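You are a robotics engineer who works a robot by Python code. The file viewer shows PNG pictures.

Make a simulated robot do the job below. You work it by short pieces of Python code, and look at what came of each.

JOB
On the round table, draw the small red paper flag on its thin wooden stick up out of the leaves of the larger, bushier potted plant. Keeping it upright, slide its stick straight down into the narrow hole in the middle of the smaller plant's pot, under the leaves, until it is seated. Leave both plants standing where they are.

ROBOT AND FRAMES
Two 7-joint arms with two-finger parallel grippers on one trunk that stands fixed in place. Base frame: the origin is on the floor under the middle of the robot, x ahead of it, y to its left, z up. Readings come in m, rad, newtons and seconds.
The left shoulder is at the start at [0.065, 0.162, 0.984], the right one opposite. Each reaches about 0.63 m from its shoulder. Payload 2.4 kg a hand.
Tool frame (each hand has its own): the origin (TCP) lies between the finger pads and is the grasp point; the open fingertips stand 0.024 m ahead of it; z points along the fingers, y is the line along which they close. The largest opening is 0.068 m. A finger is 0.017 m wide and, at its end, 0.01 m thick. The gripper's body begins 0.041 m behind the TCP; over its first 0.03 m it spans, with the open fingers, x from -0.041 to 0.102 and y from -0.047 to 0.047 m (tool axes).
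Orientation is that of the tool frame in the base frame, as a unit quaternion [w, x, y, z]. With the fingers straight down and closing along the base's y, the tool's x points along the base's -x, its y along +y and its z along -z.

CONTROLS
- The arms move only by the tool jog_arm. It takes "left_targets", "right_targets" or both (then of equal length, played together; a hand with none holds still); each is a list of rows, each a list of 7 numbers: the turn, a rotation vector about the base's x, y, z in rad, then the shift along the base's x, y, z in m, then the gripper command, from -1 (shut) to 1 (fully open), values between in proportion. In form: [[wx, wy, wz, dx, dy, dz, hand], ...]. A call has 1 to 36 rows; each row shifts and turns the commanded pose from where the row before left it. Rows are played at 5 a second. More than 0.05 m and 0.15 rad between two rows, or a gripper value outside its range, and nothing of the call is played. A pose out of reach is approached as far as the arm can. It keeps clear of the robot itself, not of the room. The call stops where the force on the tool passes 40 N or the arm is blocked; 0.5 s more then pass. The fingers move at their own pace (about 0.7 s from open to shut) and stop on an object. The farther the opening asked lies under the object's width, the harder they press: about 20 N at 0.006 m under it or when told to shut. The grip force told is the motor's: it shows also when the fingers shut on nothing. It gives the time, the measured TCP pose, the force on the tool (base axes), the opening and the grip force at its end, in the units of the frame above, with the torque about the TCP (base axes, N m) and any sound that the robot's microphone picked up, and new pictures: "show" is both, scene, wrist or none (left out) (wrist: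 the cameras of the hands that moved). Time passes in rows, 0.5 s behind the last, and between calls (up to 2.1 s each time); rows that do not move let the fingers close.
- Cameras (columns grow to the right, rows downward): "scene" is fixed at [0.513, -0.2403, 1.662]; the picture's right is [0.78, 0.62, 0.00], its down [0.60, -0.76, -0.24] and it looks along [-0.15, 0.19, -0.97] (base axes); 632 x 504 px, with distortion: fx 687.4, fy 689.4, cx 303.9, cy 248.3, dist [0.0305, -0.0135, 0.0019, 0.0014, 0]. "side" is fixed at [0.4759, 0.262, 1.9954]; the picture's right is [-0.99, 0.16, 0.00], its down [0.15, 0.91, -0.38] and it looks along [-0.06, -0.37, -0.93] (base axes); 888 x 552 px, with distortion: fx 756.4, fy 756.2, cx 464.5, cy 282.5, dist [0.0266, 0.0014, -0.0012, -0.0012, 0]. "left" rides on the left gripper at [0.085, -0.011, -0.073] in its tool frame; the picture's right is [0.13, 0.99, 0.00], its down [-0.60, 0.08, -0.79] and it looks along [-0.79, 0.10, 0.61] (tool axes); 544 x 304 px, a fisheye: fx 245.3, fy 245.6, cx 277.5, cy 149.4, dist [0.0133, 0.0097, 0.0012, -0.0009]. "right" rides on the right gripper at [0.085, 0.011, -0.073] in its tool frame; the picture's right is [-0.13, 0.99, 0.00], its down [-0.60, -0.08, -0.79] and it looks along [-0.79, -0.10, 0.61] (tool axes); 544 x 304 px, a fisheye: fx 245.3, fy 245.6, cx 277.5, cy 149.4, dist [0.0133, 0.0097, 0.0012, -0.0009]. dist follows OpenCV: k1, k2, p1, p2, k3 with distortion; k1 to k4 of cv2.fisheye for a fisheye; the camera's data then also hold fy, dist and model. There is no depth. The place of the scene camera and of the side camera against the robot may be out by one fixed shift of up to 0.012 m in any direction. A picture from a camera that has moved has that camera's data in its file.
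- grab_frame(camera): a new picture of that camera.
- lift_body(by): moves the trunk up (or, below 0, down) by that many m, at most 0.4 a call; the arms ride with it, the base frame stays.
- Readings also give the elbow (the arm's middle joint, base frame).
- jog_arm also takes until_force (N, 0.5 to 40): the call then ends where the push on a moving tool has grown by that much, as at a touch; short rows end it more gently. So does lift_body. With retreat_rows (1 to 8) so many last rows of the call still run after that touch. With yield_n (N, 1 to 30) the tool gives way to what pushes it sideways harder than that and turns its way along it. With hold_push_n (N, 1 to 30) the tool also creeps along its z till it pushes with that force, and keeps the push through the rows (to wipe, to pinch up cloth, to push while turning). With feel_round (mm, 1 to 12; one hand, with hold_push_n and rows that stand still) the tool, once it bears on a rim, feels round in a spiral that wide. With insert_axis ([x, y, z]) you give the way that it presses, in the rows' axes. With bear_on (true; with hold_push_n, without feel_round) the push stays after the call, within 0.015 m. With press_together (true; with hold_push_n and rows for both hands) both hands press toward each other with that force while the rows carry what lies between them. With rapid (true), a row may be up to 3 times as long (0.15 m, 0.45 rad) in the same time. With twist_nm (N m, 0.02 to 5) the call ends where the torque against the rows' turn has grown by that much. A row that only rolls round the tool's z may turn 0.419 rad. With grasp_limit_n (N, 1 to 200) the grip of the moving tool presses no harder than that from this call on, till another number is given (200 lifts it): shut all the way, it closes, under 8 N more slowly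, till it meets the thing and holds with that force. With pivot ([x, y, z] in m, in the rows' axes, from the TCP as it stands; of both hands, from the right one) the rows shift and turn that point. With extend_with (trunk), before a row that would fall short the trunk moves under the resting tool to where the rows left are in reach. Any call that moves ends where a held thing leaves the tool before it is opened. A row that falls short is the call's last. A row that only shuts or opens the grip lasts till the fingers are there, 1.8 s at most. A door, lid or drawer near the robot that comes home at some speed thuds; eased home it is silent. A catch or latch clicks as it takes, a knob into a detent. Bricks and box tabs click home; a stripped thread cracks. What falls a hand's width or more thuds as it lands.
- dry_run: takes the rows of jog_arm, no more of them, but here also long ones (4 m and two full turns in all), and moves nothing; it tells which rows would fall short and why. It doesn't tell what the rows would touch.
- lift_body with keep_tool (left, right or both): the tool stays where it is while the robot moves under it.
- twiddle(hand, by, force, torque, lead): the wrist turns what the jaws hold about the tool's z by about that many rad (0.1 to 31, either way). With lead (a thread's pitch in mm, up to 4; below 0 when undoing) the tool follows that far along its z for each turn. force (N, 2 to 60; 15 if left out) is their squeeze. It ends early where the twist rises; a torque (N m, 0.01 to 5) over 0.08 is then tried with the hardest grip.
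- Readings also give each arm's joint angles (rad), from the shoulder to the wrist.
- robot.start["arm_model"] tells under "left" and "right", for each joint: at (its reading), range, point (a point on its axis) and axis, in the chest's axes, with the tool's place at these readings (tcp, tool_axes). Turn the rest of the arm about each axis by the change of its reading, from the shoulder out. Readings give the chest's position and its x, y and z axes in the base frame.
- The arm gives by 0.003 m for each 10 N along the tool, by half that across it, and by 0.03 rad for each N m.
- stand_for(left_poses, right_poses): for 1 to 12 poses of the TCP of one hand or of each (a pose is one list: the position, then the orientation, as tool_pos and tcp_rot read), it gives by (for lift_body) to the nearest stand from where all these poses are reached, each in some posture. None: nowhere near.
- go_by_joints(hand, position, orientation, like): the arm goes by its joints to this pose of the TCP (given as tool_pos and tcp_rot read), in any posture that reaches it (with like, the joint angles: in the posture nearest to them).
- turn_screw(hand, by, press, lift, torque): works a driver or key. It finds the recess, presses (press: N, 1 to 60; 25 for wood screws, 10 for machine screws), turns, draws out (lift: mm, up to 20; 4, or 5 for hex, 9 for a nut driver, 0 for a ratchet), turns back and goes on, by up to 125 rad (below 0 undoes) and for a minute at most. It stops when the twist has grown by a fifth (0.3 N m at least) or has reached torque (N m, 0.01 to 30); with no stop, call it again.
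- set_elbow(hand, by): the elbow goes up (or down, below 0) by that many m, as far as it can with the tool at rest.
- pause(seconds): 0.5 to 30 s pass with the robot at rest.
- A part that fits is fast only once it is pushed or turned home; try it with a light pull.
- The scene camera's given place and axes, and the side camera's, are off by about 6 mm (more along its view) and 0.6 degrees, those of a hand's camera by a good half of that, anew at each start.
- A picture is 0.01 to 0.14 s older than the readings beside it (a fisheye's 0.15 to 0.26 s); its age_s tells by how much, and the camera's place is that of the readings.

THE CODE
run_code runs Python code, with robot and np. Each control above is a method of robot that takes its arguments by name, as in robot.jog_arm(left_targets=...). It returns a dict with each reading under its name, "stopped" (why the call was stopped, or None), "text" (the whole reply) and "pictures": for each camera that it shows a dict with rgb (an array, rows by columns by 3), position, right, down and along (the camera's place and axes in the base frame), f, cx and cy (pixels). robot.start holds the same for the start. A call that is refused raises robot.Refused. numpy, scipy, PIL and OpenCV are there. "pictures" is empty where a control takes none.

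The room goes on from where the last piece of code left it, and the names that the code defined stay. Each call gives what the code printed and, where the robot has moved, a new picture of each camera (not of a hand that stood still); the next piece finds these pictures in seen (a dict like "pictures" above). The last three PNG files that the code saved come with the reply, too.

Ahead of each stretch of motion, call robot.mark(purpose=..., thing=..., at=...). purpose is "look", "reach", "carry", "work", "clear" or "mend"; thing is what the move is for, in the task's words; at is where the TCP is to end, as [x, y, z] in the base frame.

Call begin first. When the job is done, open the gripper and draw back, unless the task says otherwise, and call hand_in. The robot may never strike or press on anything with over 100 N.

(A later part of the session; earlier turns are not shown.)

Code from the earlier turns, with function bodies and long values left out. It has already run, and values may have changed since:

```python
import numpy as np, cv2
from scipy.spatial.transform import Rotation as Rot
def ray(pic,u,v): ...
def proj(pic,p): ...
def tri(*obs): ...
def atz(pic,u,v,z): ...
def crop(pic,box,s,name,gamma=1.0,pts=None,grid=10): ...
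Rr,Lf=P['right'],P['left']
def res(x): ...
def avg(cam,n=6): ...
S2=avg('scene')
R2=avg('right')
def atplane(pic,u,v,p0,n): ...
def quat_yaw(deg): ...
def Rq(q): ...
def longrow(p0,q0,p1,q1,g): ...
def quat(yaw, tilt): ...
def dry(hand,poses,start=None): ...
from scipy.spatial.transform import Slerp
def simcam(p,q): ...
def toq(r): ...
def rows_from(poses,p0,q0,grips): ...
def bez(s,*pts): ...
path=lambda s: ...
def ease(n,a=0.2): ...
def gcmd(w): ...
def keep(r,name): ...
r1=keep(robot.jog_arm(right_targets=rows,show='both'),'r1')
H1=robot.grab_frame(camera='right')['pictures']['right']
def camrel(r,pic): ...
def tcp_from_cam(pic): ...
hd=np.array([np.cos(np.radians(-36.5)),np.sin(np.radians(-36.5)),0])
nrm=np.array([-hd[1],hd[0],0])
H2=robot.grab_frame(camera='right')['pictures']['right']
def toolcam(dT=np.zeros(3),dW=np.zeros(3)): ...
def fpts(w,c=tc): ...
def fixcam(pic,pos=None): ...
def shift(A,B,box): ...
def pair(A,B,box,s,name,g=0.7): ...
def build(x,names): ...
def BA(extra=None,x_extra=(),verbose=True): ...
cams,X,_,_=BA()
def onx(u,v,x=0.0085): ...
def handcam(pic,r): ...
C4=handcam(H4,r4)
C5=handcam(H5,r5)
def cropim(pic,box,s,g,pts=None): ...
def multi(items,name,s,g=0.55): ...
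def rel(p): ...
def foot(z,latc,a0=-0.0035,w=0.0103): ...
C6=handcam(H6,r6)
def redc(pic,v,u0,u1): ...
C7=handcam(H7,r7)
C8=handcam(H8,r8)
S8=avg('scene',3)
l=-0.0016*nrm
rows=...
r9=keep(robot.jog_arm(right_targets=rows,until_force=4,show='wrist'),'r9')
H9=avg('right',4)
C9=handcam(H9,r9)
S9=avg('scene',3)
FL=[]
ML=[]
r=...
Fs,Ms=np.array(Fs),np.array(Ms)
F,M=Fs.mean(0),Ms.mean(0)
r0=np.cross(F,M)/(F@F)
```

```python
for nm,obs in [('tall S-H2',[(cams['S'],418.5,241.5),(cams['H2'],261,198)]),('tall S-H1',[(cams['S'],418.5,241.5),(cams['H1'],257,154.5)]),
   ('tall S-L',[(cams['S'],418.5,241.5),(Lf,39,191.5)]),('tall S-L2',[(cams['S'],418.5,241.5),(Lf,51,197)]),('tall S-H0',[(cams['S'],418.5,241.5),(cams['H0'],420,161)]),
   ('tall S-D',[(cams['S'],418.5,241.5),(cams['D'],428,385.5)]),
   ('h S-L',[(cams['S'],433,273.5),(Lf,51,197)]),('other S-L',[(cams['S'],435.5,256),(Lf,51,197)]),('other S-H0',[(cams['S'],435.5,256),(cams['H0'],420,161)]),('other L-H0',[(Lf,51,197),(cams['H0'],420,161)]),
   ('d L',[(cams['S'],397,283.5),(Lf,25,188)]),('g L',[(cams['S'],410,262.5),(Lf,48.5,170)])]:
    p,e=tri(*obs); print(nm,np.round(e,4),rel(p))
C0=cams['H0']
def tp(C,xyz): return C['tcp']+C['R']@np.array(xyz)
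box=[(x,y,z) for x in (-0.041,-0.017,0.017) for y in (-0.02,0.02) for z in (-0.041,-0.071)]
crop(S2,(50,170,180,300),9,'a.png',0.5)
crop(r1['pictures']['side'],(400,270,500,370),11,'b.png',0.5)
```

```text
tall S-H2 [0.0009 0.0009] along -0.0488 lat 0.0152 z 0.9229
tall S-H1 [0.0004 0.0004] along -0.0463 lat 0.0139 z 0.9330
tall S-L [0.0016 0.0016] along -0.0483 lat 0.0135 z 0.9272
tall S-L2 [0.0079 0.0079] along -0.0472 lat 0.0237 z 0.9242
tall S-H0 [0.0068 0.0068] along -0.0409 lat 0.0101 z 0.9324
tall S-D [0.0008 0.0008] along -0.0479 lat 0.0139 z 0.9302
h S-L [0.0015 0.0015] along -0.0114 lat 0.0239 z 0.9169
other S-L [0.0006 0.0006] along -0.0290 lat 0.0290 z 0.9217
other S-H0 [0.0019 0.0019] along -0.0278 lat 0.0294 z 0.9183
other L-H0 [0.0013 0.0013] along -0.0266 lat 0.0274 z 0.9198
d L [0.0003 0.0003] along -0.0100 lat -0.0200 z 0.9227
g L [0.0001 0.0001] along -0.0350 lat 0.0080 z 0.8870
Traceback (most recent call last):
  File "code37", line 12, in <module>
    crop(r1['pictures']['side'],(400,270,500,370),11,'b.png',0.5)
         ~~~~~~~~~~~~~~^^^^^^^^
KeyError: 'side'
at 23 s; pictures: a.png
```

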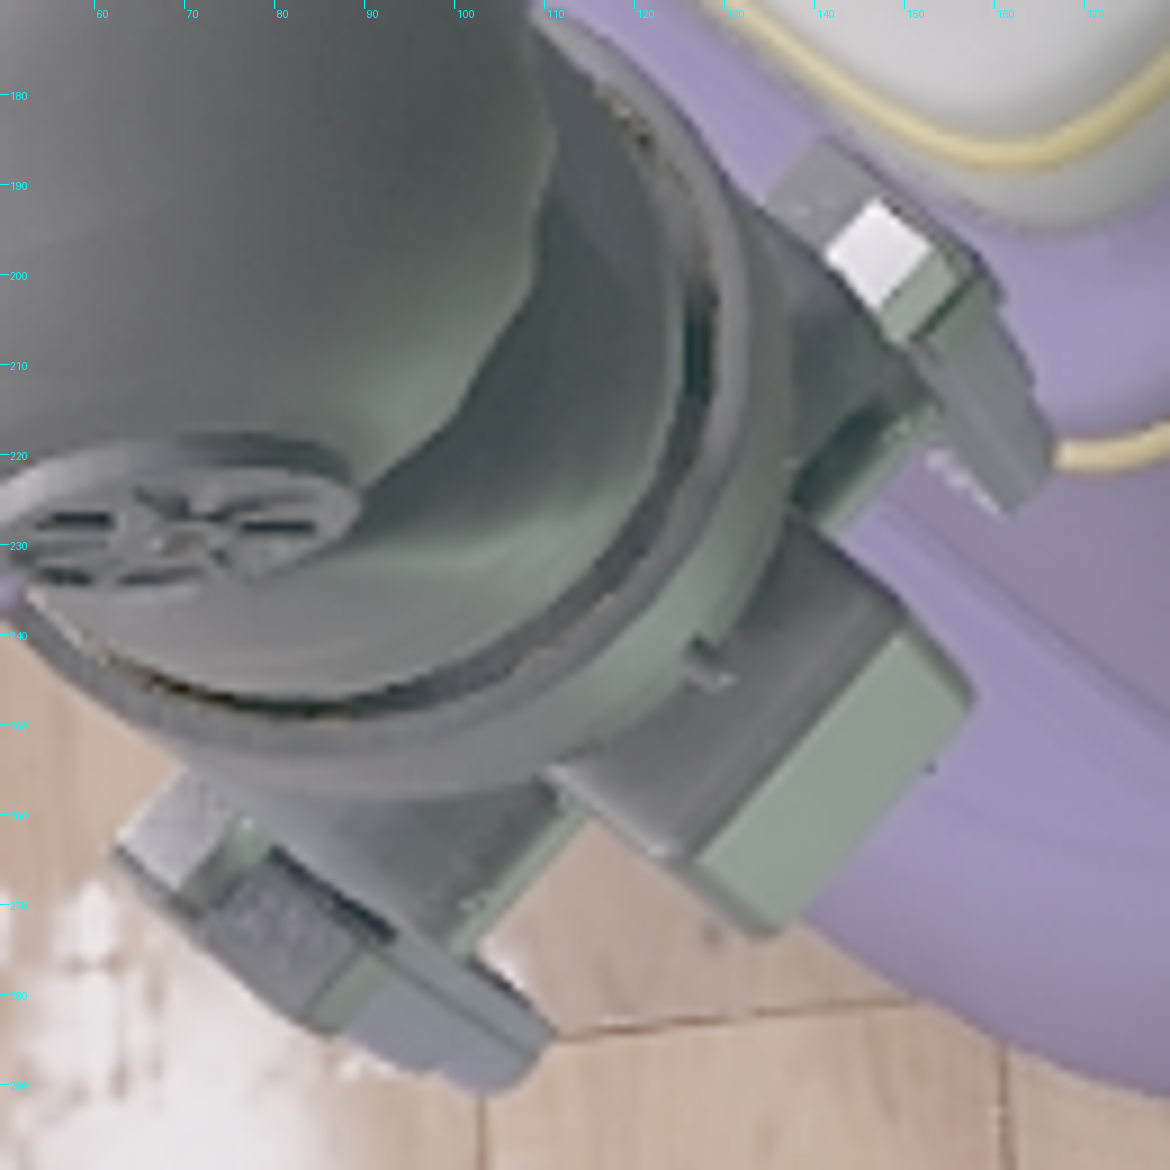

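```python
def toolpt(cam,C,u,v,axis,val):
    o,d=ray(cam,u,v); o=C['R'].T@(o-C['tcp']); d=C['R'].T@d; return o+d*(val-o[axis])/d[axis]
for uv in [(150,239),(126,265),(158,247),(135,274)]: print('S housing',uv,toolpt(cams['S'],C0,*uv,0,-0.041))
print('fingertips S',[toolpt(cams['S'],C0,*uv,2,0.024) for uv in [(161.5,227),(111.5,284.5)]])
print('fingertips D',[toolpt(cams['D'],C0,*uv,2,0.024) for uv in [(545.5,242.5),(557,241.5)]])
for s_,d_ in [((158,247),(524,206)),((150,239),(526,194)),((126,265),(521,176)),((154,215),(542,217))]:
    p,e=tri((cams['S'],*s_),(cams['D'],*d_)); print(C0['R'].T@(p-C0['tcp']),np.round(e,4))
for uv in [(154,215),(101.5,275.5),(141,229),(115,260)]: print('S rail',uv,toolpt(cams['S'],C0,*uv,2,-0.041))
for uv in [(542,217),(546,216.5),(564,213),(568,213),(571,198),(541,199)]: print('D rail',uv,toolpt(cams['D'],C0,*uv,2,-0.041),toolpt(cams['D'],C0,*uv,1,0.036))
for uv in [(170,199),(372,189),(270,194)]:
    o,d=ray(cams['tool'],*uv); print('palm edge',o+d*(-0.041-o[2])/d[2])
for C,nm in ((C5,'C2'),(C6,'C3'),(C8,'C4'),(C9,'C5')):
    print(nm,[ (C['R'].T@(X['top']*[1,1,0]+a*hd+l*nrm+[0,0,z]-C['tcp'])).round(4) for a,l,z in [(-0.048,0.014,0.930),(-0.028,0.029,0.921),(-0.011,-0.019,0.92)]])
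```

```text
S housing (150, 239) [-0.041   0.0112 -0.0741]
S housing (126, 265) [-0.041  -0.0168 -0.0756]
S housing (158, 247) [-0.041   0.0119 -0.0451]
S housing (135, 274) [-0.041  -0.0175 -0.0433]
fingertips S [array([-0.0079,  0.0326,  0.024 ]), array([-0.0088, -0.0385,  0.024 ])]
fingertips D [array([-0.0072,  0.0475,  0.024 ]), array([0.0092, 0.0487, 0.024 ])]
[-0.0356  0.0126 -0.0303] [0.0006 0.0006]
[-0.0354  0.0115 -0.0618] [0.0014 0.0014]
[-0.0358 -0.0168 -0.0617] [0.0004 0.0004]
[-0.0137  0.0323 -0.0289] [0.0001 0.0001]
S rail (154, 215) [-0.018   0.0312 -0.041 ]
S rail (101.5, 275.5) [-0.0192 -0.0362 -0.041 ]
S rail (141, 229) [-0.0177  0.0148 -0.041 ]
S rail (115, 260) [-0.0189 -0.0192 -0.041 ]
D rail (542, 217) [-0.0161  0.0381 -0.041 ] [-0.0153  0.036  -0.0366]
D rail (546, 216.5) [-0.0106  0.0383 -0.041 ] [-0.0097  0.036  -0.0362]
D rail (564, 213) [ 0.0143  0.0372 -0.041 ] [ 0.0149  0.036  -0.0384]
D rail (568, 213) [ 0.0196  0.0382 -0.041 ] [ 0.0206  0.036  -0.0365]
D rail (571, 198) [ 0.0285  0.0166 -0.041 ] [ 0.0194  0.036  -0.0797]
D rail (541, 199) [-0.0119  0.0112 -0.041 ] [-0.0213  0.036  -0.09  ]
palm edge [ 0.0225 -0.0306 -0.041 ]
palm edge [ 0.0211  0.0319 -0.041 ]
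palm edge [ 0.0234  0.0022 -0.041 ]
C2 [array([-0.0319, -0.0111, -0.0344]), array([-0.0164, -0.0261, -0.0189]), array([-0.0009,  0.0219, -0.0119])]
C3 [array([-0.0322, -0.0134, -0.0354]), array([-0.0167, -0.0284, -0.0199]), array([-0.0013,  0.0196, -0.0128])]
C4 [array([-0.0448, -0.0132, -0.0461]), array([-0.0293, -0.0282, -0.0306]), array([-0.0139,  0.0198, -0.0235])]
C5 [array([-0.0443, -0.0155, -0.0456]), array([-0.0288, -0.0305, -0.0302]), array([-0.0133,  0.0175, -0.0232])]
at 23 s; pictures: none, as the robot has not moved
```

```python
from scipy.optimize import nnls
def cdist(A,B):
    n,m=len(A),len(B); W=50
    M=np.vstack([np.hstack([A.T,-B.T]),np.r_[np.ones(n),np.zeros(m)][None]*W,np.r_[np.zeros(n),np.ones(m)][None]*W])
    x,_=nnls(M,np.r_[0,0,0,W,W],maxiter=2000); return np.linalg.norm(A.T@x[:n]-B.T@x[n:])
KL=np.array([(-0.048,0.014,0.931),(-0.046,0.009,0.920),(-0.043,0.021,0.920),(-0.028,0.029,0.921),(-0.015,0.027,0.897),(-0.035,0.007,0.885),(-0.056,0.04,0.901),(-0.039,0.02,0.88),(-0.025,0.02,0.89)])
KL2=np.array([(0.011,0.0193,0.880),(0.007,0.035,0.889),(-0.005,0.0285,0.877),(0.02,0.026,0.872),(0.03,0.03,0.865),(0.01,0.04,0.86)])
KR=np.array([(-0.011,-0.019,0.920),(-0.016,-0.0165,0.912),(-0.032,-0.016,0.907),(-0.062,-0.019,0.8925),(-0.035,-0.047,0.90),(0.008,-0.020,0.899),(0.022,-0.020,0.893),(0.012,-0.016,0.885),(-0.002,-0.012,0.875),(-0.015,-0.013,0.868),(0.018,-0.016,0.868),(-0.005,-0.055,0.888),(-0.004,-0.025,0.86)])
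def rotK(K,ang):
    c=np.array([0.028,-0.011,0]); return Rot.from_euler('z',ang).apply(K-c)+c
def bx(x0,x1,y0,y1,z0,z1): return np.array([(x,y,z) for x in (x0,x1) for y in (y0,y1) for z in (z0,z1)])
def parts(w):
    h=w/2; d={'house':bx(-0.041,-0.018,-0.015,0.015,-0.075,-0.041),'rail':bx(-0.019,0.021,-0.034,0.034,-0.075,-0.041)}
    for s_,n in ((1,'R'),(-1,'L')):
        d['tip'+n]=bx(-0.0085,0.0085,s_*h,s_*(h+0.01),0.002,0.024); d['fin'+n]=bx(-0.0085,0.0085,s_*h,s_*(h+0.0115),-0.026,0.002); d['car'+n]=bx(-0.011,0.011,s_*h,s_*(h+0.0135),-0.041,-0.026)
    return d
def clear(a,l,z,th,yaw,w,ang):
    R=Rq(quat(180+yaw,-th)).as_matrix(); out={}
    for n,B in parts(w).items():
        Bw=B@R.T+[a,l,z]
        for kn,K in (('L',KL),('L2',KL2),('R',KR)):
            out[n+'-'+kn]=cdist((rotK(K,ang)-[a,l,z])*100,(Bw-[a,l,z])*100)/100
    return sorted([(round(v*1000,1),k) for k,v in out.items()])[:4]
for nm,C,w,ang in (('H2 free',cams['H2'],0.027,0),('C1',cams['H3'],0.026,0),('H4 free',C4,0.0103,0.005),('C2',C5,0.0103,0.005),('C3',C6,0.006,0.048),('H7 free',C7,0.006,0.048),('C4',C8,0.006,0.048),('C5',C9,0.006,0.048)):
    q=C['tcp']-X['top']; print(nm,[(float(a),b) for a,b in clear(q@hd,q@nrm,C['tcp'][2],20.8,0,w,ang)])
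print()
for th in (15,12,9,6):
  for yaw in (3,8):
    for tipc in (0.0125,0.0165):
        a=tipc-0.024*np.sin(np.radians(th)); z=0.862+0.024*np.cos(np.radians(th))
        print(th,yaw,tipc,round(a,4),round(z,4),[(float(a),b) for a,b in clear(a,-0.0009+(a-0.0145)*np.radians(yaw),z,th,yaw,0.006,0.048)])
```

```text
H2 free [(0.0, 'tipR-R'), (7.3, 'finR-R'), (16.0, 'tipL-L'), (18.8, 'finL-L')]
C1 [(0.0, 'tipR-R'), (3.3, 'finR-R'), (12.8, 'tipL-L'), (15.6, 'finL-L')]
H4 free [(5.1, 'tipR-R'), (8.0, 'finR-R'), (17.6, 'tipL-L'), (20.2, 'finL-L')]
C2 [(1.0, 'tipR-R'), (2.0, 'finR-R'), (5.6, 'house-L'), (8.4, 'tipL-L2')]
C3 [(2.1, 'tipR-R'), (3.4, 'finR-R'), (4.3, 'house-L'), (9.2, 'tipL-L2')]
H7 free [(4.3, 'tipR-R'), (6.0, 'finR-R'), (6.5, 'house-L'), (7.5, 'tipL-L2')]
C4 [(0.0, 'house-L'), (3.7, 'tipR-R'), (4.4, 'finR-R'), (4.6, 'tipL-L2')]
C5 [(0.5, 'house-L'), (1.2, 'tipR-R'), (2.0, 'finR-R'), (4.5, 'carR-R')]

15 3 0.0125 0.0063 0.8852 [(0.0, 'carR-R'), (0.0, 'finR-R'), (0.0, 'house-L'), (0.0, 'tipR-R')]
15 3 0.0165 0.0103 0.8852 [(0.0, 'finR-R'), (0.0, 'house-L'), (0.2, 'tipR-R'), (0.4, 'carR-R')]
15 8 0.0125 0.0063 0.8852 [(0.0, 'carR-R'), (0.0, 'finR-R'), (0.0, 'house-L'), (0.0, 'tipR-R')]
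15 8 0.0165 0.0103 0.8852 [(0.0, 'carR-R'), (0.0, 'finR-R'), (0.0, 'tipR-R'), (1.3, 'rail-R')]
12 3 0.0125 0.0075 0.8855 [(0.0, 'finR-R'), (0.0, 'house-L'), (0.0, 'tipR-R'), (0.3, 'carR-R')]
12 3 0.0165 0.0115 0.8855 [(0.0, 'finR-R'), (0.3, 'tipR-R'), (1.0, 'carR-R'), (1.5, 'house-L')]
12 8 0.0125 0.0075 0.8855 [(0.0, 'carR-R'), (0.0, 'finR-R'), (0.0, 'tipR-R'), (1.4, 'house-L')]
12 8 0.0165 0.0115 0.8855 [(0.0, 'carR-R'), (0.0, 'finR-R'), (0.0, 'tipR-R'), (2.1, 'rail-R')]
9 3 0.0125 0.0087 0.8857 [(0.0, 'finR-R'), (0.0, 'tipR-R'), (1.0, 'carR-R'), (1.9, 'house-L')]
9 3 0.0165 0.0127 0.8857 [(0.0, 'finR-R'), (0.5, 'tipR-R'), (1.8, 'carR-R'), (3.3, 'rail-R')]
9 8 0.0125 0.0087 0.8857 [(0.0, 'carR-R'), (0.0, 'finR-R'), (0.0, 'tipR-R'), (3.7, 'rail-R')]
9 8 0.0165 0.0127 0.8857 [(0.0, 'finR-R'), (0.1, 'tipR-R'), (0.7, 'carR-R'), (3.3, 'house-R')]
6 3 0.0125 0.01 0.8859 [(0.0, 'finR-R'), (0.0, 'tipR-R'), (1.6, 'carR-R'), (4.7, 'rail-R')]
6 3 0.0165 0.014 0.8859 [(0.0, 'finR-R'), (0.6, 'tipR-R'), (2.5, 'carR-R'), (5.2, 'rail-R')]
6 8 0.0125 0.01 0.8859 [(0.0, 'finR-R'), (0.0, 'tipR-R'), (0.5, 'carR-R'), (4.6, 'rail-R')]
6 8 0.0165 0.014 0.8859 [(0.0, 'finR-R'), (0.2, 'tipR-R'), (1.8, 'carR-R'), (4.4, 'house-R')]
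at 23 s; pictures: none, as the robot has not moved
```

```python
KL=np.vstack([KL,[(-0.049,0.013,0.936)]])
def clear(a,l,z,th,yaw,w,ang,n=5):
    R=Rq(quat(180+yaw,-th)).as_matrix(); out={}
    for nn,B in parts(w).items():
        Bw=B@R.T
        for kn,K in (('L',KL),('L2',KL2),('R',KR)):
            out[nn+'-'+kn]=cdist((rotK(K,ang)-[a,l,z])*100,Bw*100)/100
    return ' '.join('%s %.1f'%(k,v*1000) for v,k in sorted([(v,k) for k,v in out.items()])[:n])
def gpose(th,yaw,tipc,tipl,tipz):
    R=Rq(quat(143.5+yaw,-th)).as_matrix()
    tip=X['top']*[1,1,0]+tipc*hd+tipl*nrm+[0,0,tipz]; return tip-0.024*R[:,2],quat(143.5+yaw,-th)
now={'right_tool_pos':C9['tcp'],'right_tcp_rot':toq(Rot.from_matrix(C9['R']))}
for th in (15,13,11):
  for yaw in (3,7):
    for tipc in (0.015,0.018):
        p,q=gpose(th,yaw,tipc,0.0,0.866); r_=p-X['top']
        res_=[dry('right',[(p,q),(p+[0,0,dz],q)],now) for dz in (0.03,0.045,0.06,0.075)]
        print(th,yaw,tipc,clear(r_@hd,r_@nrm,p[2],th,yaw,0.006,0.048),['ok' if 'every' in t else 'no' for t in res_])
```

```text
15 3 0.015 house-L 0.0 finR-R 0.4 tipR-R 0.9 carR-R 1.8 tipL-L2 5.7 ['ok', 'ok', 'ok', 'no']
15 3 0.018 house-L 0.1 finR-R 0.7 tipR-R 1.5 carR-R 2.1 rail-R 5.1 ['ok', 'ok', 'ok', 'no']
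15 7 0.015 finR-R 0.0 house-L 0.4 carR-R 0.4 tipR-R 0.5 rail-R 5.5 ['ok', 'ok', 'ok', 'ok']
15 7 0.018 finR-R 0.0 carR-R 0.8 tipR-R 1.0 house-L 2.4 rail-R 4.8 ['ok', 'ok', 'ok', 'ok']
13 3 0.015 house-L 0.0 finR-R 0.6 tipR-R 1.0 carR-R 2.2 tipL-L2 5.7 ['ok', 'ok', 'no', 'no']
13 3 0.018 finR-R 0.9 tipR-R 1.5 house-L 1.9 carR-R 2.6 rail-R 5.7 ['ok', 'ok', 'no', 'no']
13 7 0.015 finR-R 0.0 tipR-R 0.6 carR-R 1.0 house-L 2.0 tipL-L2 6.0 ['ok', 'ok', 'ok', 'no']
13 7 0.018 finR-R 0.2 tipR-R 1.1 carR-R 1.5 house-L 4.0 rail-R 5.4 ['ok', 'ok', 'ok', 'no']
11 3 0.015 finR-R 0.8 tipR-R 1.1 house-L 1.6 carR-R 2.6 tipL-L2 5.7 ['ok', 'no', 'no', 'no']
11 3 0.018 finR-R 1.1 tipR-R 1.6 carR-R 3.1 house-L 3.6 tipL-L2 5.9 ['ok', 'no', 'no', 'no']
11 7 0.015 finR-R 0.2 tipR-R 0.6 carR-R 1.6 house-L 3.7 tipL-L2 6.0 ['ok', 'ok', 'no', 'no']
11 7 0.018 finR-R 0.5 tipR-R 1.1 carR-R 2.2 house-L 5.7 rail-R 6.1 ['ok', 'no', 'no', 'no']
at 23 s; pictures: scene, side
```

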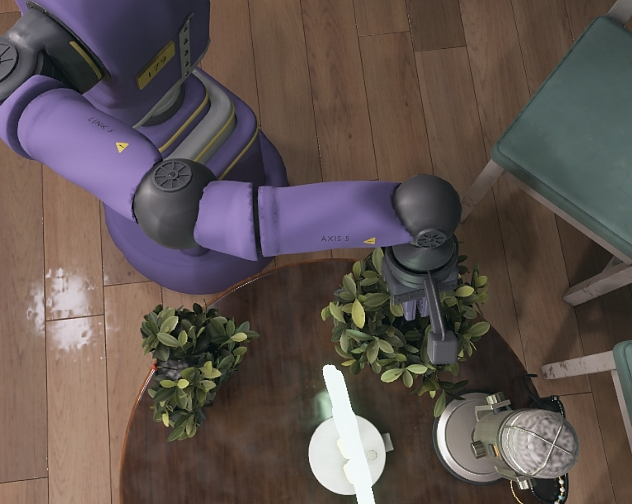

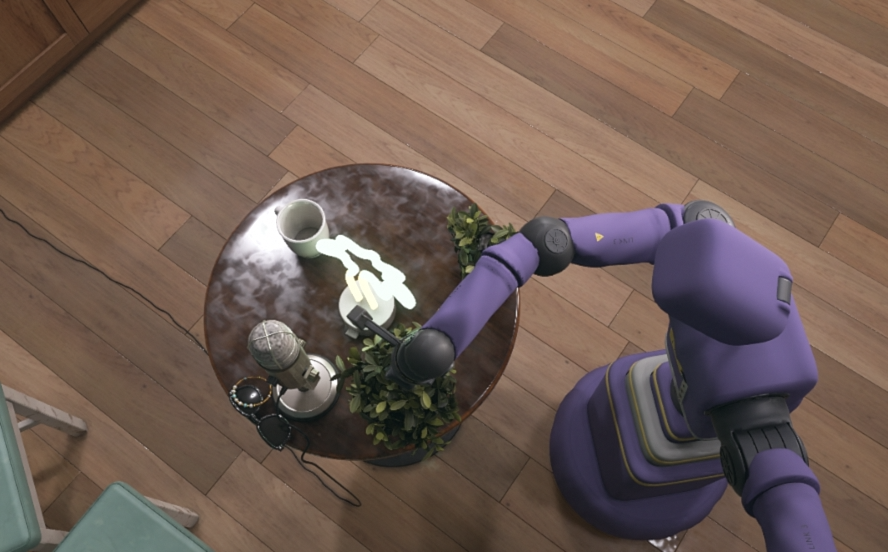

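```python
TH,YW=13,6
def tipof(C): return C['tcp']+0.024*C['R'][:,2]
print(rel(tipof(C9)))
pc,qc=C9['tcp'],toq(Rot.from_matrix(C9['R']))
pe,qe=gpose(TH,YW,0.0165,-0.0008,0.881)
sl3=Slerp([0,1],Rot.concatenate([Rq(qc),Rq(qe)]))
t0,t1=tipof(C9),pe+0.024*Rq(qe).as_matrix()[:,2]
poses=[]
for s,up in ((0.1,0.002),(0.4,0.002),(0.75,0.001),(1,0)):
    R=sl3(s); poses.append((t0+(t1-t0)*s+[0,0,up]-0.024*R.as_matrix()[:,2],toq(R)))
rows=rows_from(poses,pc,qc,[gcmd(0.006)]*4); print(np.array(rows))
robot.mark(purpose='mend',thing='red paper flag',at=[float(x) for x in pe])
r10=keep(robot.jog_arm(right_targets=rows,show='wrist'),'r10')
H10=avg('right',4); C10=handcam(H10,r10); print(rel(C10['tcp']),rel(tipof(C10)),(Rot.from_matrix(C10['R'])*Rq(qe).inv()).as_rotvec())
crop(H10,(220,40,340,210),6,'a.png',0.55)
S10=avg('scene',3)
for box in [(330,290,380,340),(375,345,430,390),(455,280,492,310)]: print(shift(S8,S10,box))
```

```text
along 0.0181 lat -0.0016 z 0.8805
[[ 0.0075  0.0111  0.0104  0.0001 -0.0001  0.0022 -0.8235]
 [ 0.0226  0.0332  0.0312  0.0004 -0.0002  0.0005 -0.8235]
 [ 0.0264  0.0387  0.0364  0.0005 -0.0003 -0.0005 -0.8235]
 [ 0.0189  0.0277  0.026   0.0004 -0.0002 -0.0007 -0.8235]]
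time_s: 25.4
left_tool_pos: [0.3167, 0.2935, 0.9472]
left_tcp_rot: [-0.001, 0.0, 1.0, -0.001]
left_force: [-0.2, 0.5, -0.6]
left_moment: [-0.05, -0.02, 0.01]
left_grip_width: 0.0679
left_grip_force: 0.0
left_joint angles: [0.086, 2.084, 0.291, 1.922, 2.107, -1.545, 0.449]
left_elbow: [0.0976, 0.3635, 1.1091]
right_tool_pos: [0.5306, -0.0613, 0.9041]
right_tcp_rot: [0.029, 0.958, -0.263, 0.11]
right_force: [-0.8, 0.6, -0.6]
right_moment: [-0.02, -0.04, 0.03]
right_grip_width: 0.0061
right_grip_force: 0.0
right_joint angles: [2.011, 0.059, -1.765, 0.684, 1.66, -1.555, -2.0]
right_elbow: [0.3004, -0.1484, 1.0432]
right joints allow a turn about the tool's z of: [5.061, -0.873]
trunk travel left (down, up): [-0.202, 0.647]
chest position: [0.0508, 0.0018, 0.989]
chest axes: [[0.9821, -0.0003, -0.1885], [0.0, 1.0, -0.0018], [0.1885, 0.0017, 0.9821]]
along 0.0118 lat -0.0004 z 0.9042 along 0.0172 lat 0.0002 z 0.8808 [ 0.0023 -0.0033 -0.0016]
(array([0.07, 0.05], dtype=float32), 0.994)
(array([ 0.18, -0.01], dtype=float32), 0.99)
(array([ 0.14, -0.14], dtype=float32), 0.968)
at 25 s; pictures: scene, right, side, a.png
```

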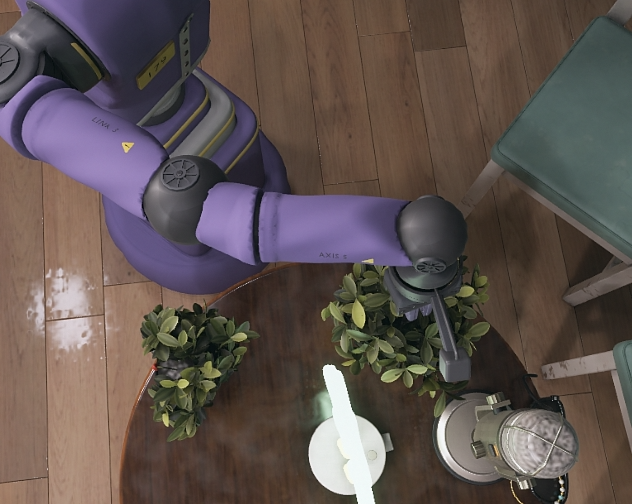

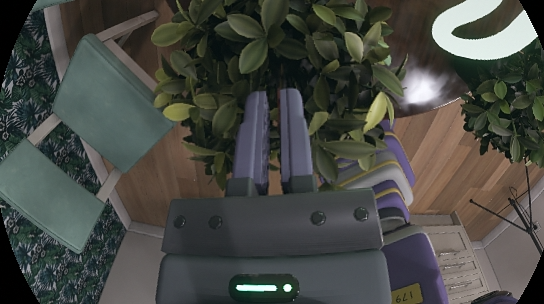

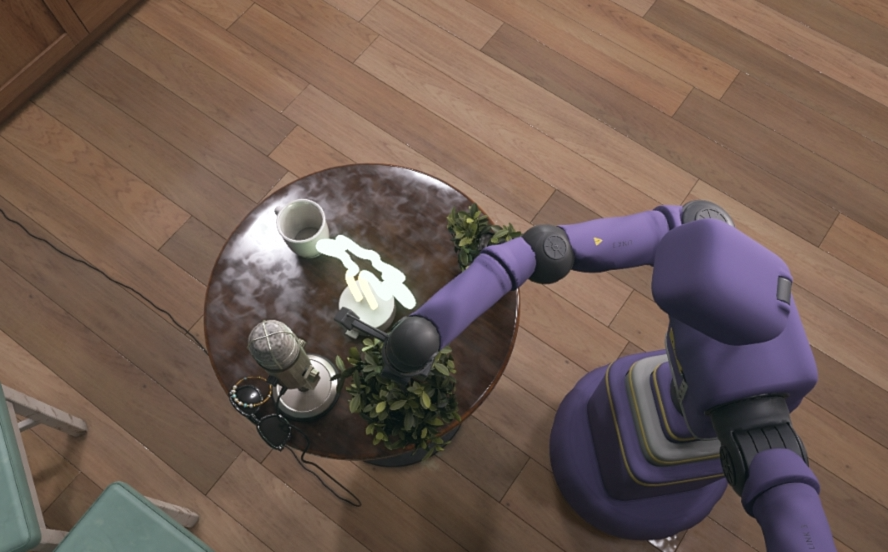

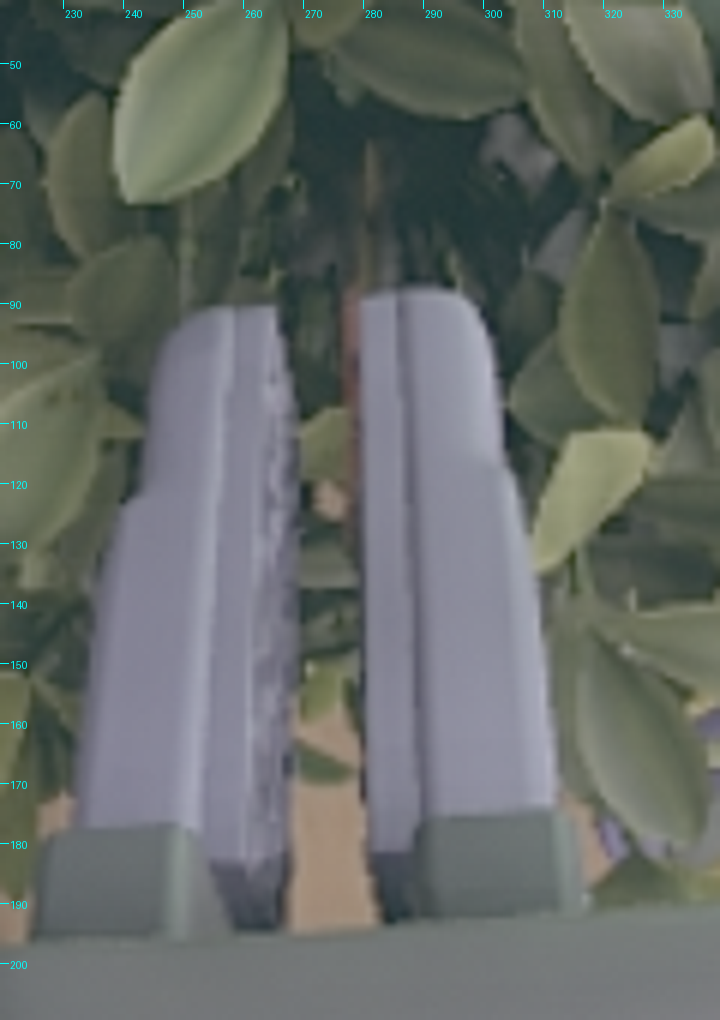

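```python
for uv in [(276.3,100),(278.5,100),(276.8,120)]:
    print(C10['R'].T@(atz(C10,*uv,0.875)-C10['tcp']))
l=-0.0009*nrm-0.0005*hd
rows=[[0,0,0,l[0],l[1],-0.001,gcmd(0.006)]]+[[0,0,0,0,0,-dz,gcmd(0.006)] for dz in (0.002,0.002,0.003,0.003,0.003,0.002)]
robot.mark(purpose='reach',thing='red paper flag',at=[float(x) for x in C10['tcp']+l+[0,0,-0.016]])
r11=keep(robot.jog_arm(right_targets=rows,until_force=4,show='wrist'),'r11')
H11=avg('right',4); C11=handcam(H11,r11); print(rel(C11['tcp']),rel(tipof(C11)))
crop(H11,(220,40,340,210),6,'a.png',0.55)
S11=avg('scene',3)
for box in [(330,290,380,340),(375,345,430,390),(470,280,492,310)]: print(shift(S10,S11,box))
```

```text
[-0.0031  0.0006  0.0292]
[-0.0032  0.0018  0.0292]
[-0.0158 -0.0008  0.0263]
time_s: 27.8
left_tool_pos: [0.3167, 0.2935, 0.9472]
left_tcp_rot: [-0.001, 0.0, 1.0, -0.001]
left_force: [0.2, 0.2, -0.1]
left_moment: [-0.02, -0.02, 0.01]
left_grip_width: 0.0679
left_grip_force: 0.0
left_joint angles: [0.084, 2.084, 0.291, 1.922, 2.107, -1.545, 0.447]
left_elbow: [0.0976, 0.3635, 1.1091]
right_tool_pos: [0.5295, -0.0616, 0.8904]
right_tcp_rot: [0.029, 0.958, -0.263, 0.11]
right_force: [0.0, -0.5, 2.0]
right_moment: [-0.01, -0.02, 0.02]
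right_grip_width: 0.0058
right_grip_force: 0.0
right_joint angles: [1.984, 0.087, -1.768, 0.749, 1.641, -1.524, -1.962]
right_elbow: [0.299, -0.1591, 1.0362]
right joints allow a turn about the tool's z of: [4.887, -0.873]
trunk travel left (down, up): [-0.202, 0.647]
chest position: [0.0506, 0.0016, 0.989]
chest axes: [[0.9821, -0.0004, -0.1883], [0.0001, 1.0, -0.0016], [0.1883, 0.0015, 0.9821]]
stopped in row 7 (right hand): the force on the tool changed by as much as was asked; the commanded pose now lies on the row's line, as far along as the tool got
along 0.0112 lat -0.0011 z 0.8900 along 0.0166 lat -0.0004 z 0.8666
(array([ 0.02, -0.09], dtype=float32), 0.995)
(array([ 0.02, -0.1 ], dtype=float32), 0.993)
(array([ 0.05, -0.08], dtype=float32), 0.99)
at 28 s; pictures: scene, right, side, a.png
```

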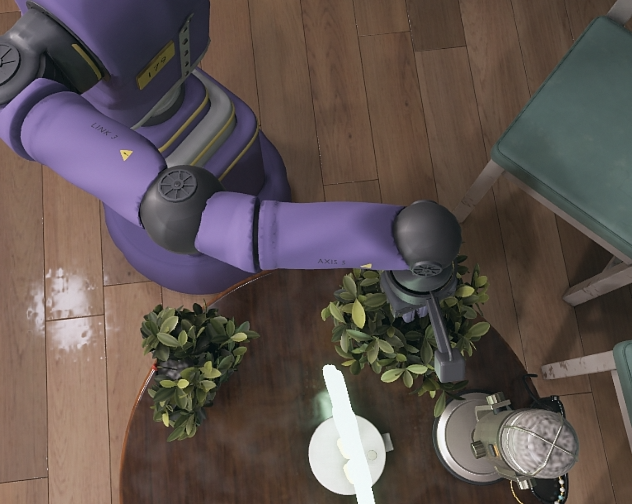

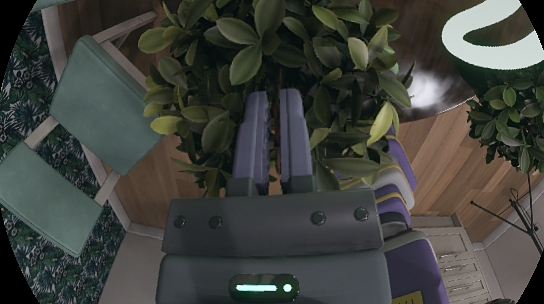

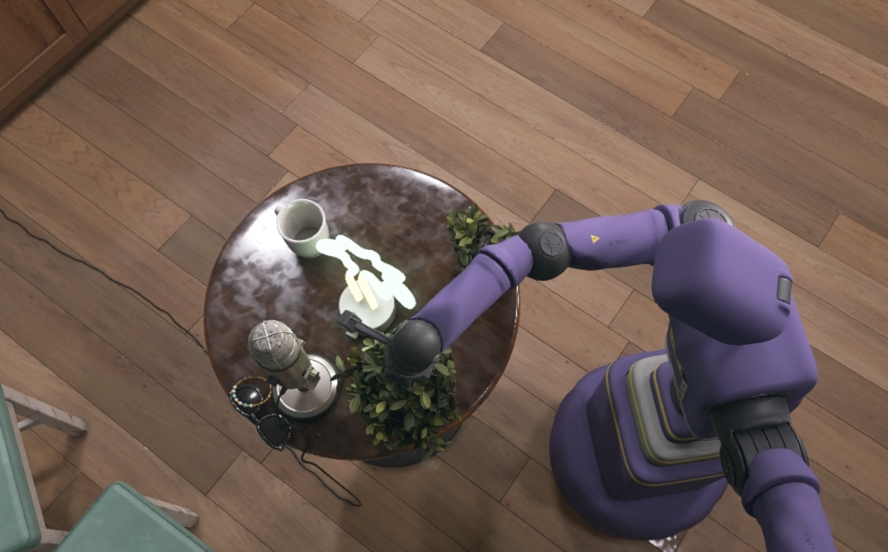

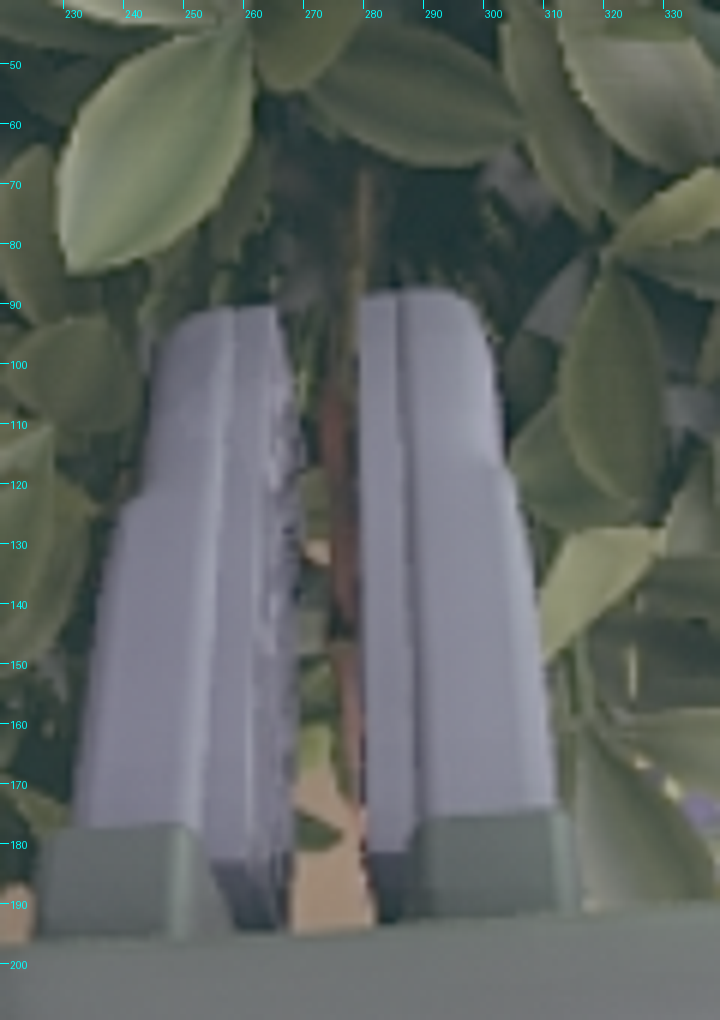

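```python
robot.mark(purpose='reach',thing='red paper flag',at=[float(x) for x in C11['tcp']])
r12=keep(robot.jog_arm(right_targets=[[0,0,0,0,0,0,-1],[0,0,0,0,0,0,-1]],show='wrist'),'r12')
H12=avg('right',4); C12=handcam(H12,r12); print(rel(C12['tcp']),rel(tipof(C12)))
crop(H12,(220,40,340,210),6,'a.png',0.55)
now={'right_tool_pos':C12['tcp'],'right_tcp_rot':toq(Rot.from_matrix(C12['R']))}
for dz in (0.04,0.05,0.06,0.07): print(dz,dry('right',[(C12['tcp']+[0,0,dz],now['right_tcp_rot'])],now)[:90])
```

```text
time_s: 28.6
left_tool_pos: [0.3167, 0.2935, 0.9472]
left_tcp_rot: [-0.001, 0.0, 1.0, -0.001]
left_force: [1.1, -0.2, -0.6]
left_mean force: [0.02, 0.0, -0.23]
left_moment: [0.02, -0.03, 0.0]
left_grip_width: 0.0679
left_grip_force: 0.2
left_joint angles: [0.086, 2.084, 0.291, 1.922, 2.107, -1.545, 0.447]
left_elbow: [0.0976, 0.3635, 1.1091]
right_tool_pos: [0.5295, -0.0611, 0.89]
right_tcp_rot: [0.03, 0.958, -0.263, 0.11]
right_force: [-0.2, -0.5, 0.3]
right_mean force: [0.12, -0.3, 0.72]
right_moment: [0.01, 0.03, 0.01]
right_grip_width: 0.0
right_grip_force: 20.1
right_joint angles: [1.983, 0.086, -1.768, 0.747, 1.642, -1.525, -1.962]
right_elbow: [0.3029, -0.157, 1.0351]
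right joints allow a turn about the tool's z of: [4.887, -0.873]
trunk travel left (down, up): [-0.202, 0.647]
chest position: [0.0508, 0.0017, 0.989]
chest axes: [[0.9821, -0.0003, -0.1884], [-0.0001, 1.0, -0.0016], [0.1884, 0.0016, 0.9821]]
along 0.0109 lat -0.0007 z 0.8896 along 0.0163 lat -0.0000 z 0.8662
0.04 every row is in reach
0.05 every row is in reach
0.06 every row is in reach
0.07 every row is in reach
at 29 s; pictures: scene, right, side, a.png
```

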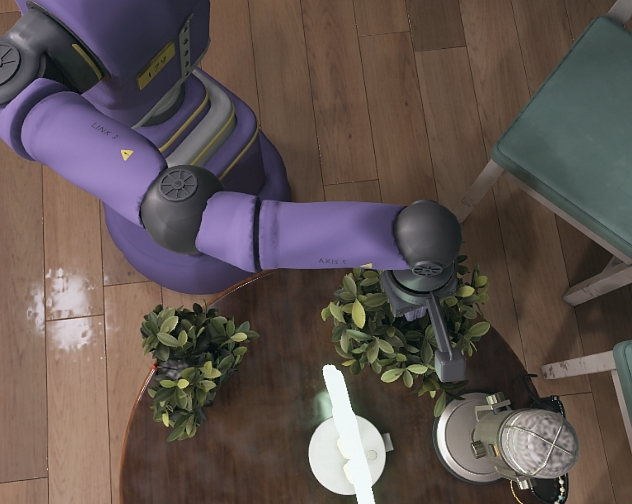

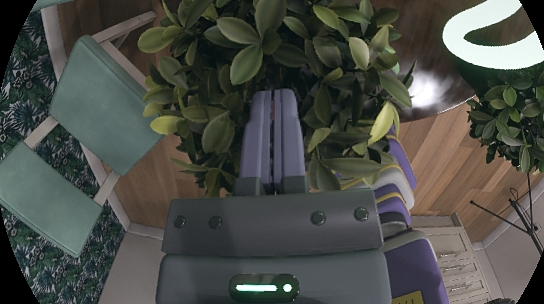

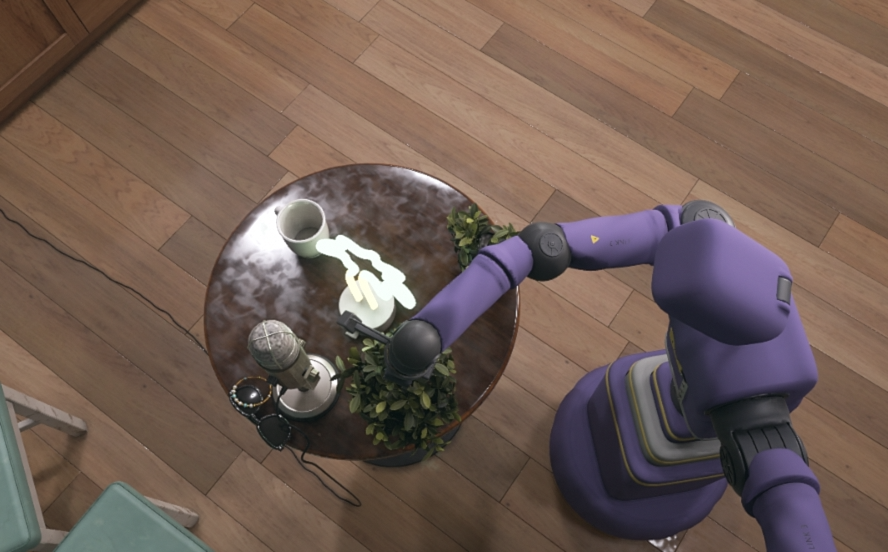

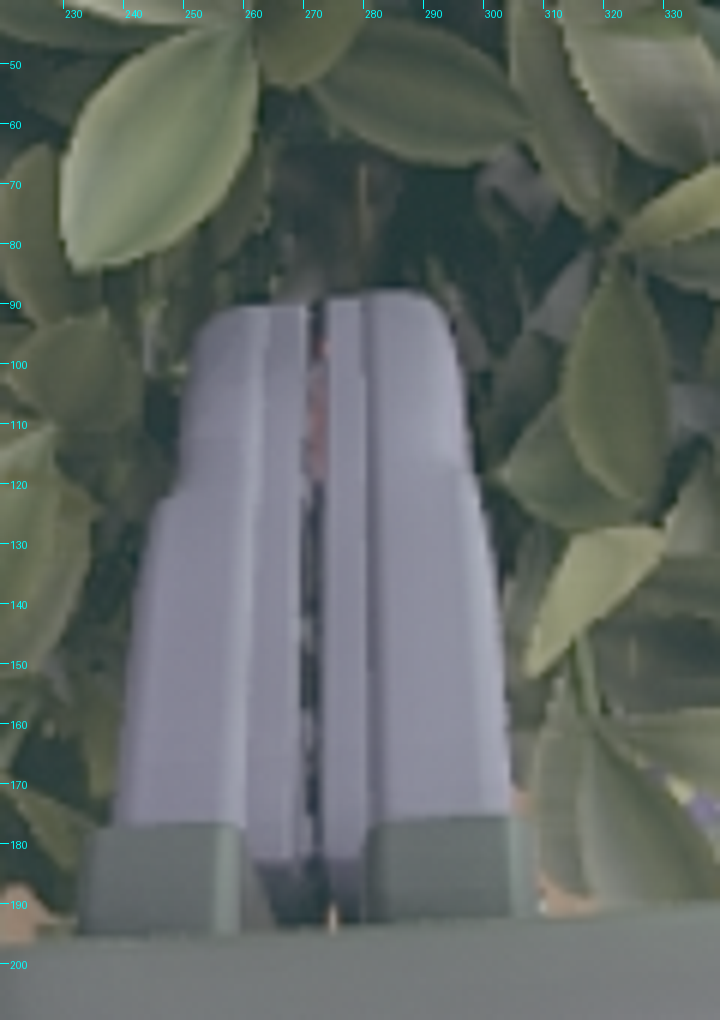

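```python
rows=[[0,0,0,0,0,dz,-1] for dz in (0.002,0.003,0.005,0.005,0.005,0.005,0.005,0.005,0.005,0.005,0.005,0.005,0.005)]
robot.mark(purpose='carry',thing='red paper flag',at=[float(x) for x in C12['tcp']+[0,0,0.06]])
r13=keep(robot.jog_arm(right_targets=rows,until_force=4,show='wrist'),'r13')
H13=avg('right',4); C13=handcam(H13,r13); print(rel(C13['tcp']),rel(tipof(C13)))
crop(H13,(220,10,340,210),5,'a.png',0.55)
S13=avg('scene',3)
for box in [(330,290,380,340),(375,345,430,390),(470,280,492,310)]: print(shift(S10,S13,box))
crop(S13,(360,240,480,360),8,'b.png',0.6)
D13=avg('side',3); crop(D13,(360,320,470,430),9,'c.png',0.55)
```

```text
time_s: 31.6
left_tool_pos: [0.3167, 0.2936, 0.9472]
left_tcp_rot: [-0.001, 0.0, 1.0, -0.001]
left_force: [0.3, -0.8, 0.0]
left_moment: [0.0, 0.04, -0.01]
left_grip_width: 0.0679
left_grip_force: 0.0
left_joint angles: [0.086, 2.084, 0.291, 1.922, 2.107, -1.545, 0.449]
left_elbow: [0.0976, 0.3635, 1.1091]
right_tool_pos: [0.5315, -0.0608, 0.9502]
right_tcp_rot: [0.03, 0.958, -0.263, 0.11]
right_force: [-0.5, -0.1, -0.7]
right_moment: [-0.01, -0.01, -0.01]
right_grip_width: 0.0
right_grip_force: 20.4
right_joint angles: [2.072, -0.077, -1.71, 0.38, 1.649, -1.67, -2.173]
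right_elbow: [0.2927, -0.1166, 1.0581]
right joints allow a turn about the tool's z of: [5.236, -0.698]
trunk travel left (down, up): [-0.202, 0.647]
chest position: [0.0508, 0.002, 0.989]
chest axes: [[0.9821, -0.0004, -0.1884], [0.0, 1.0, -0.0019], [0.1884, 0.0019, 0.9821]]
along 0.0123 lat -0.0001 z 0.9502 along 0.0177 lat 0.0005 z 0.9268
(array([-0.03,  0.49], dtype=float32), 0.984)
(array([0.06, 0.36], dtype=float32), 0.979)
(array([-0.08,  0.2 ], dtype=float32), 0.976)
at 32 s; pictures: scene, right, side, a.png, b.png, c.png
```

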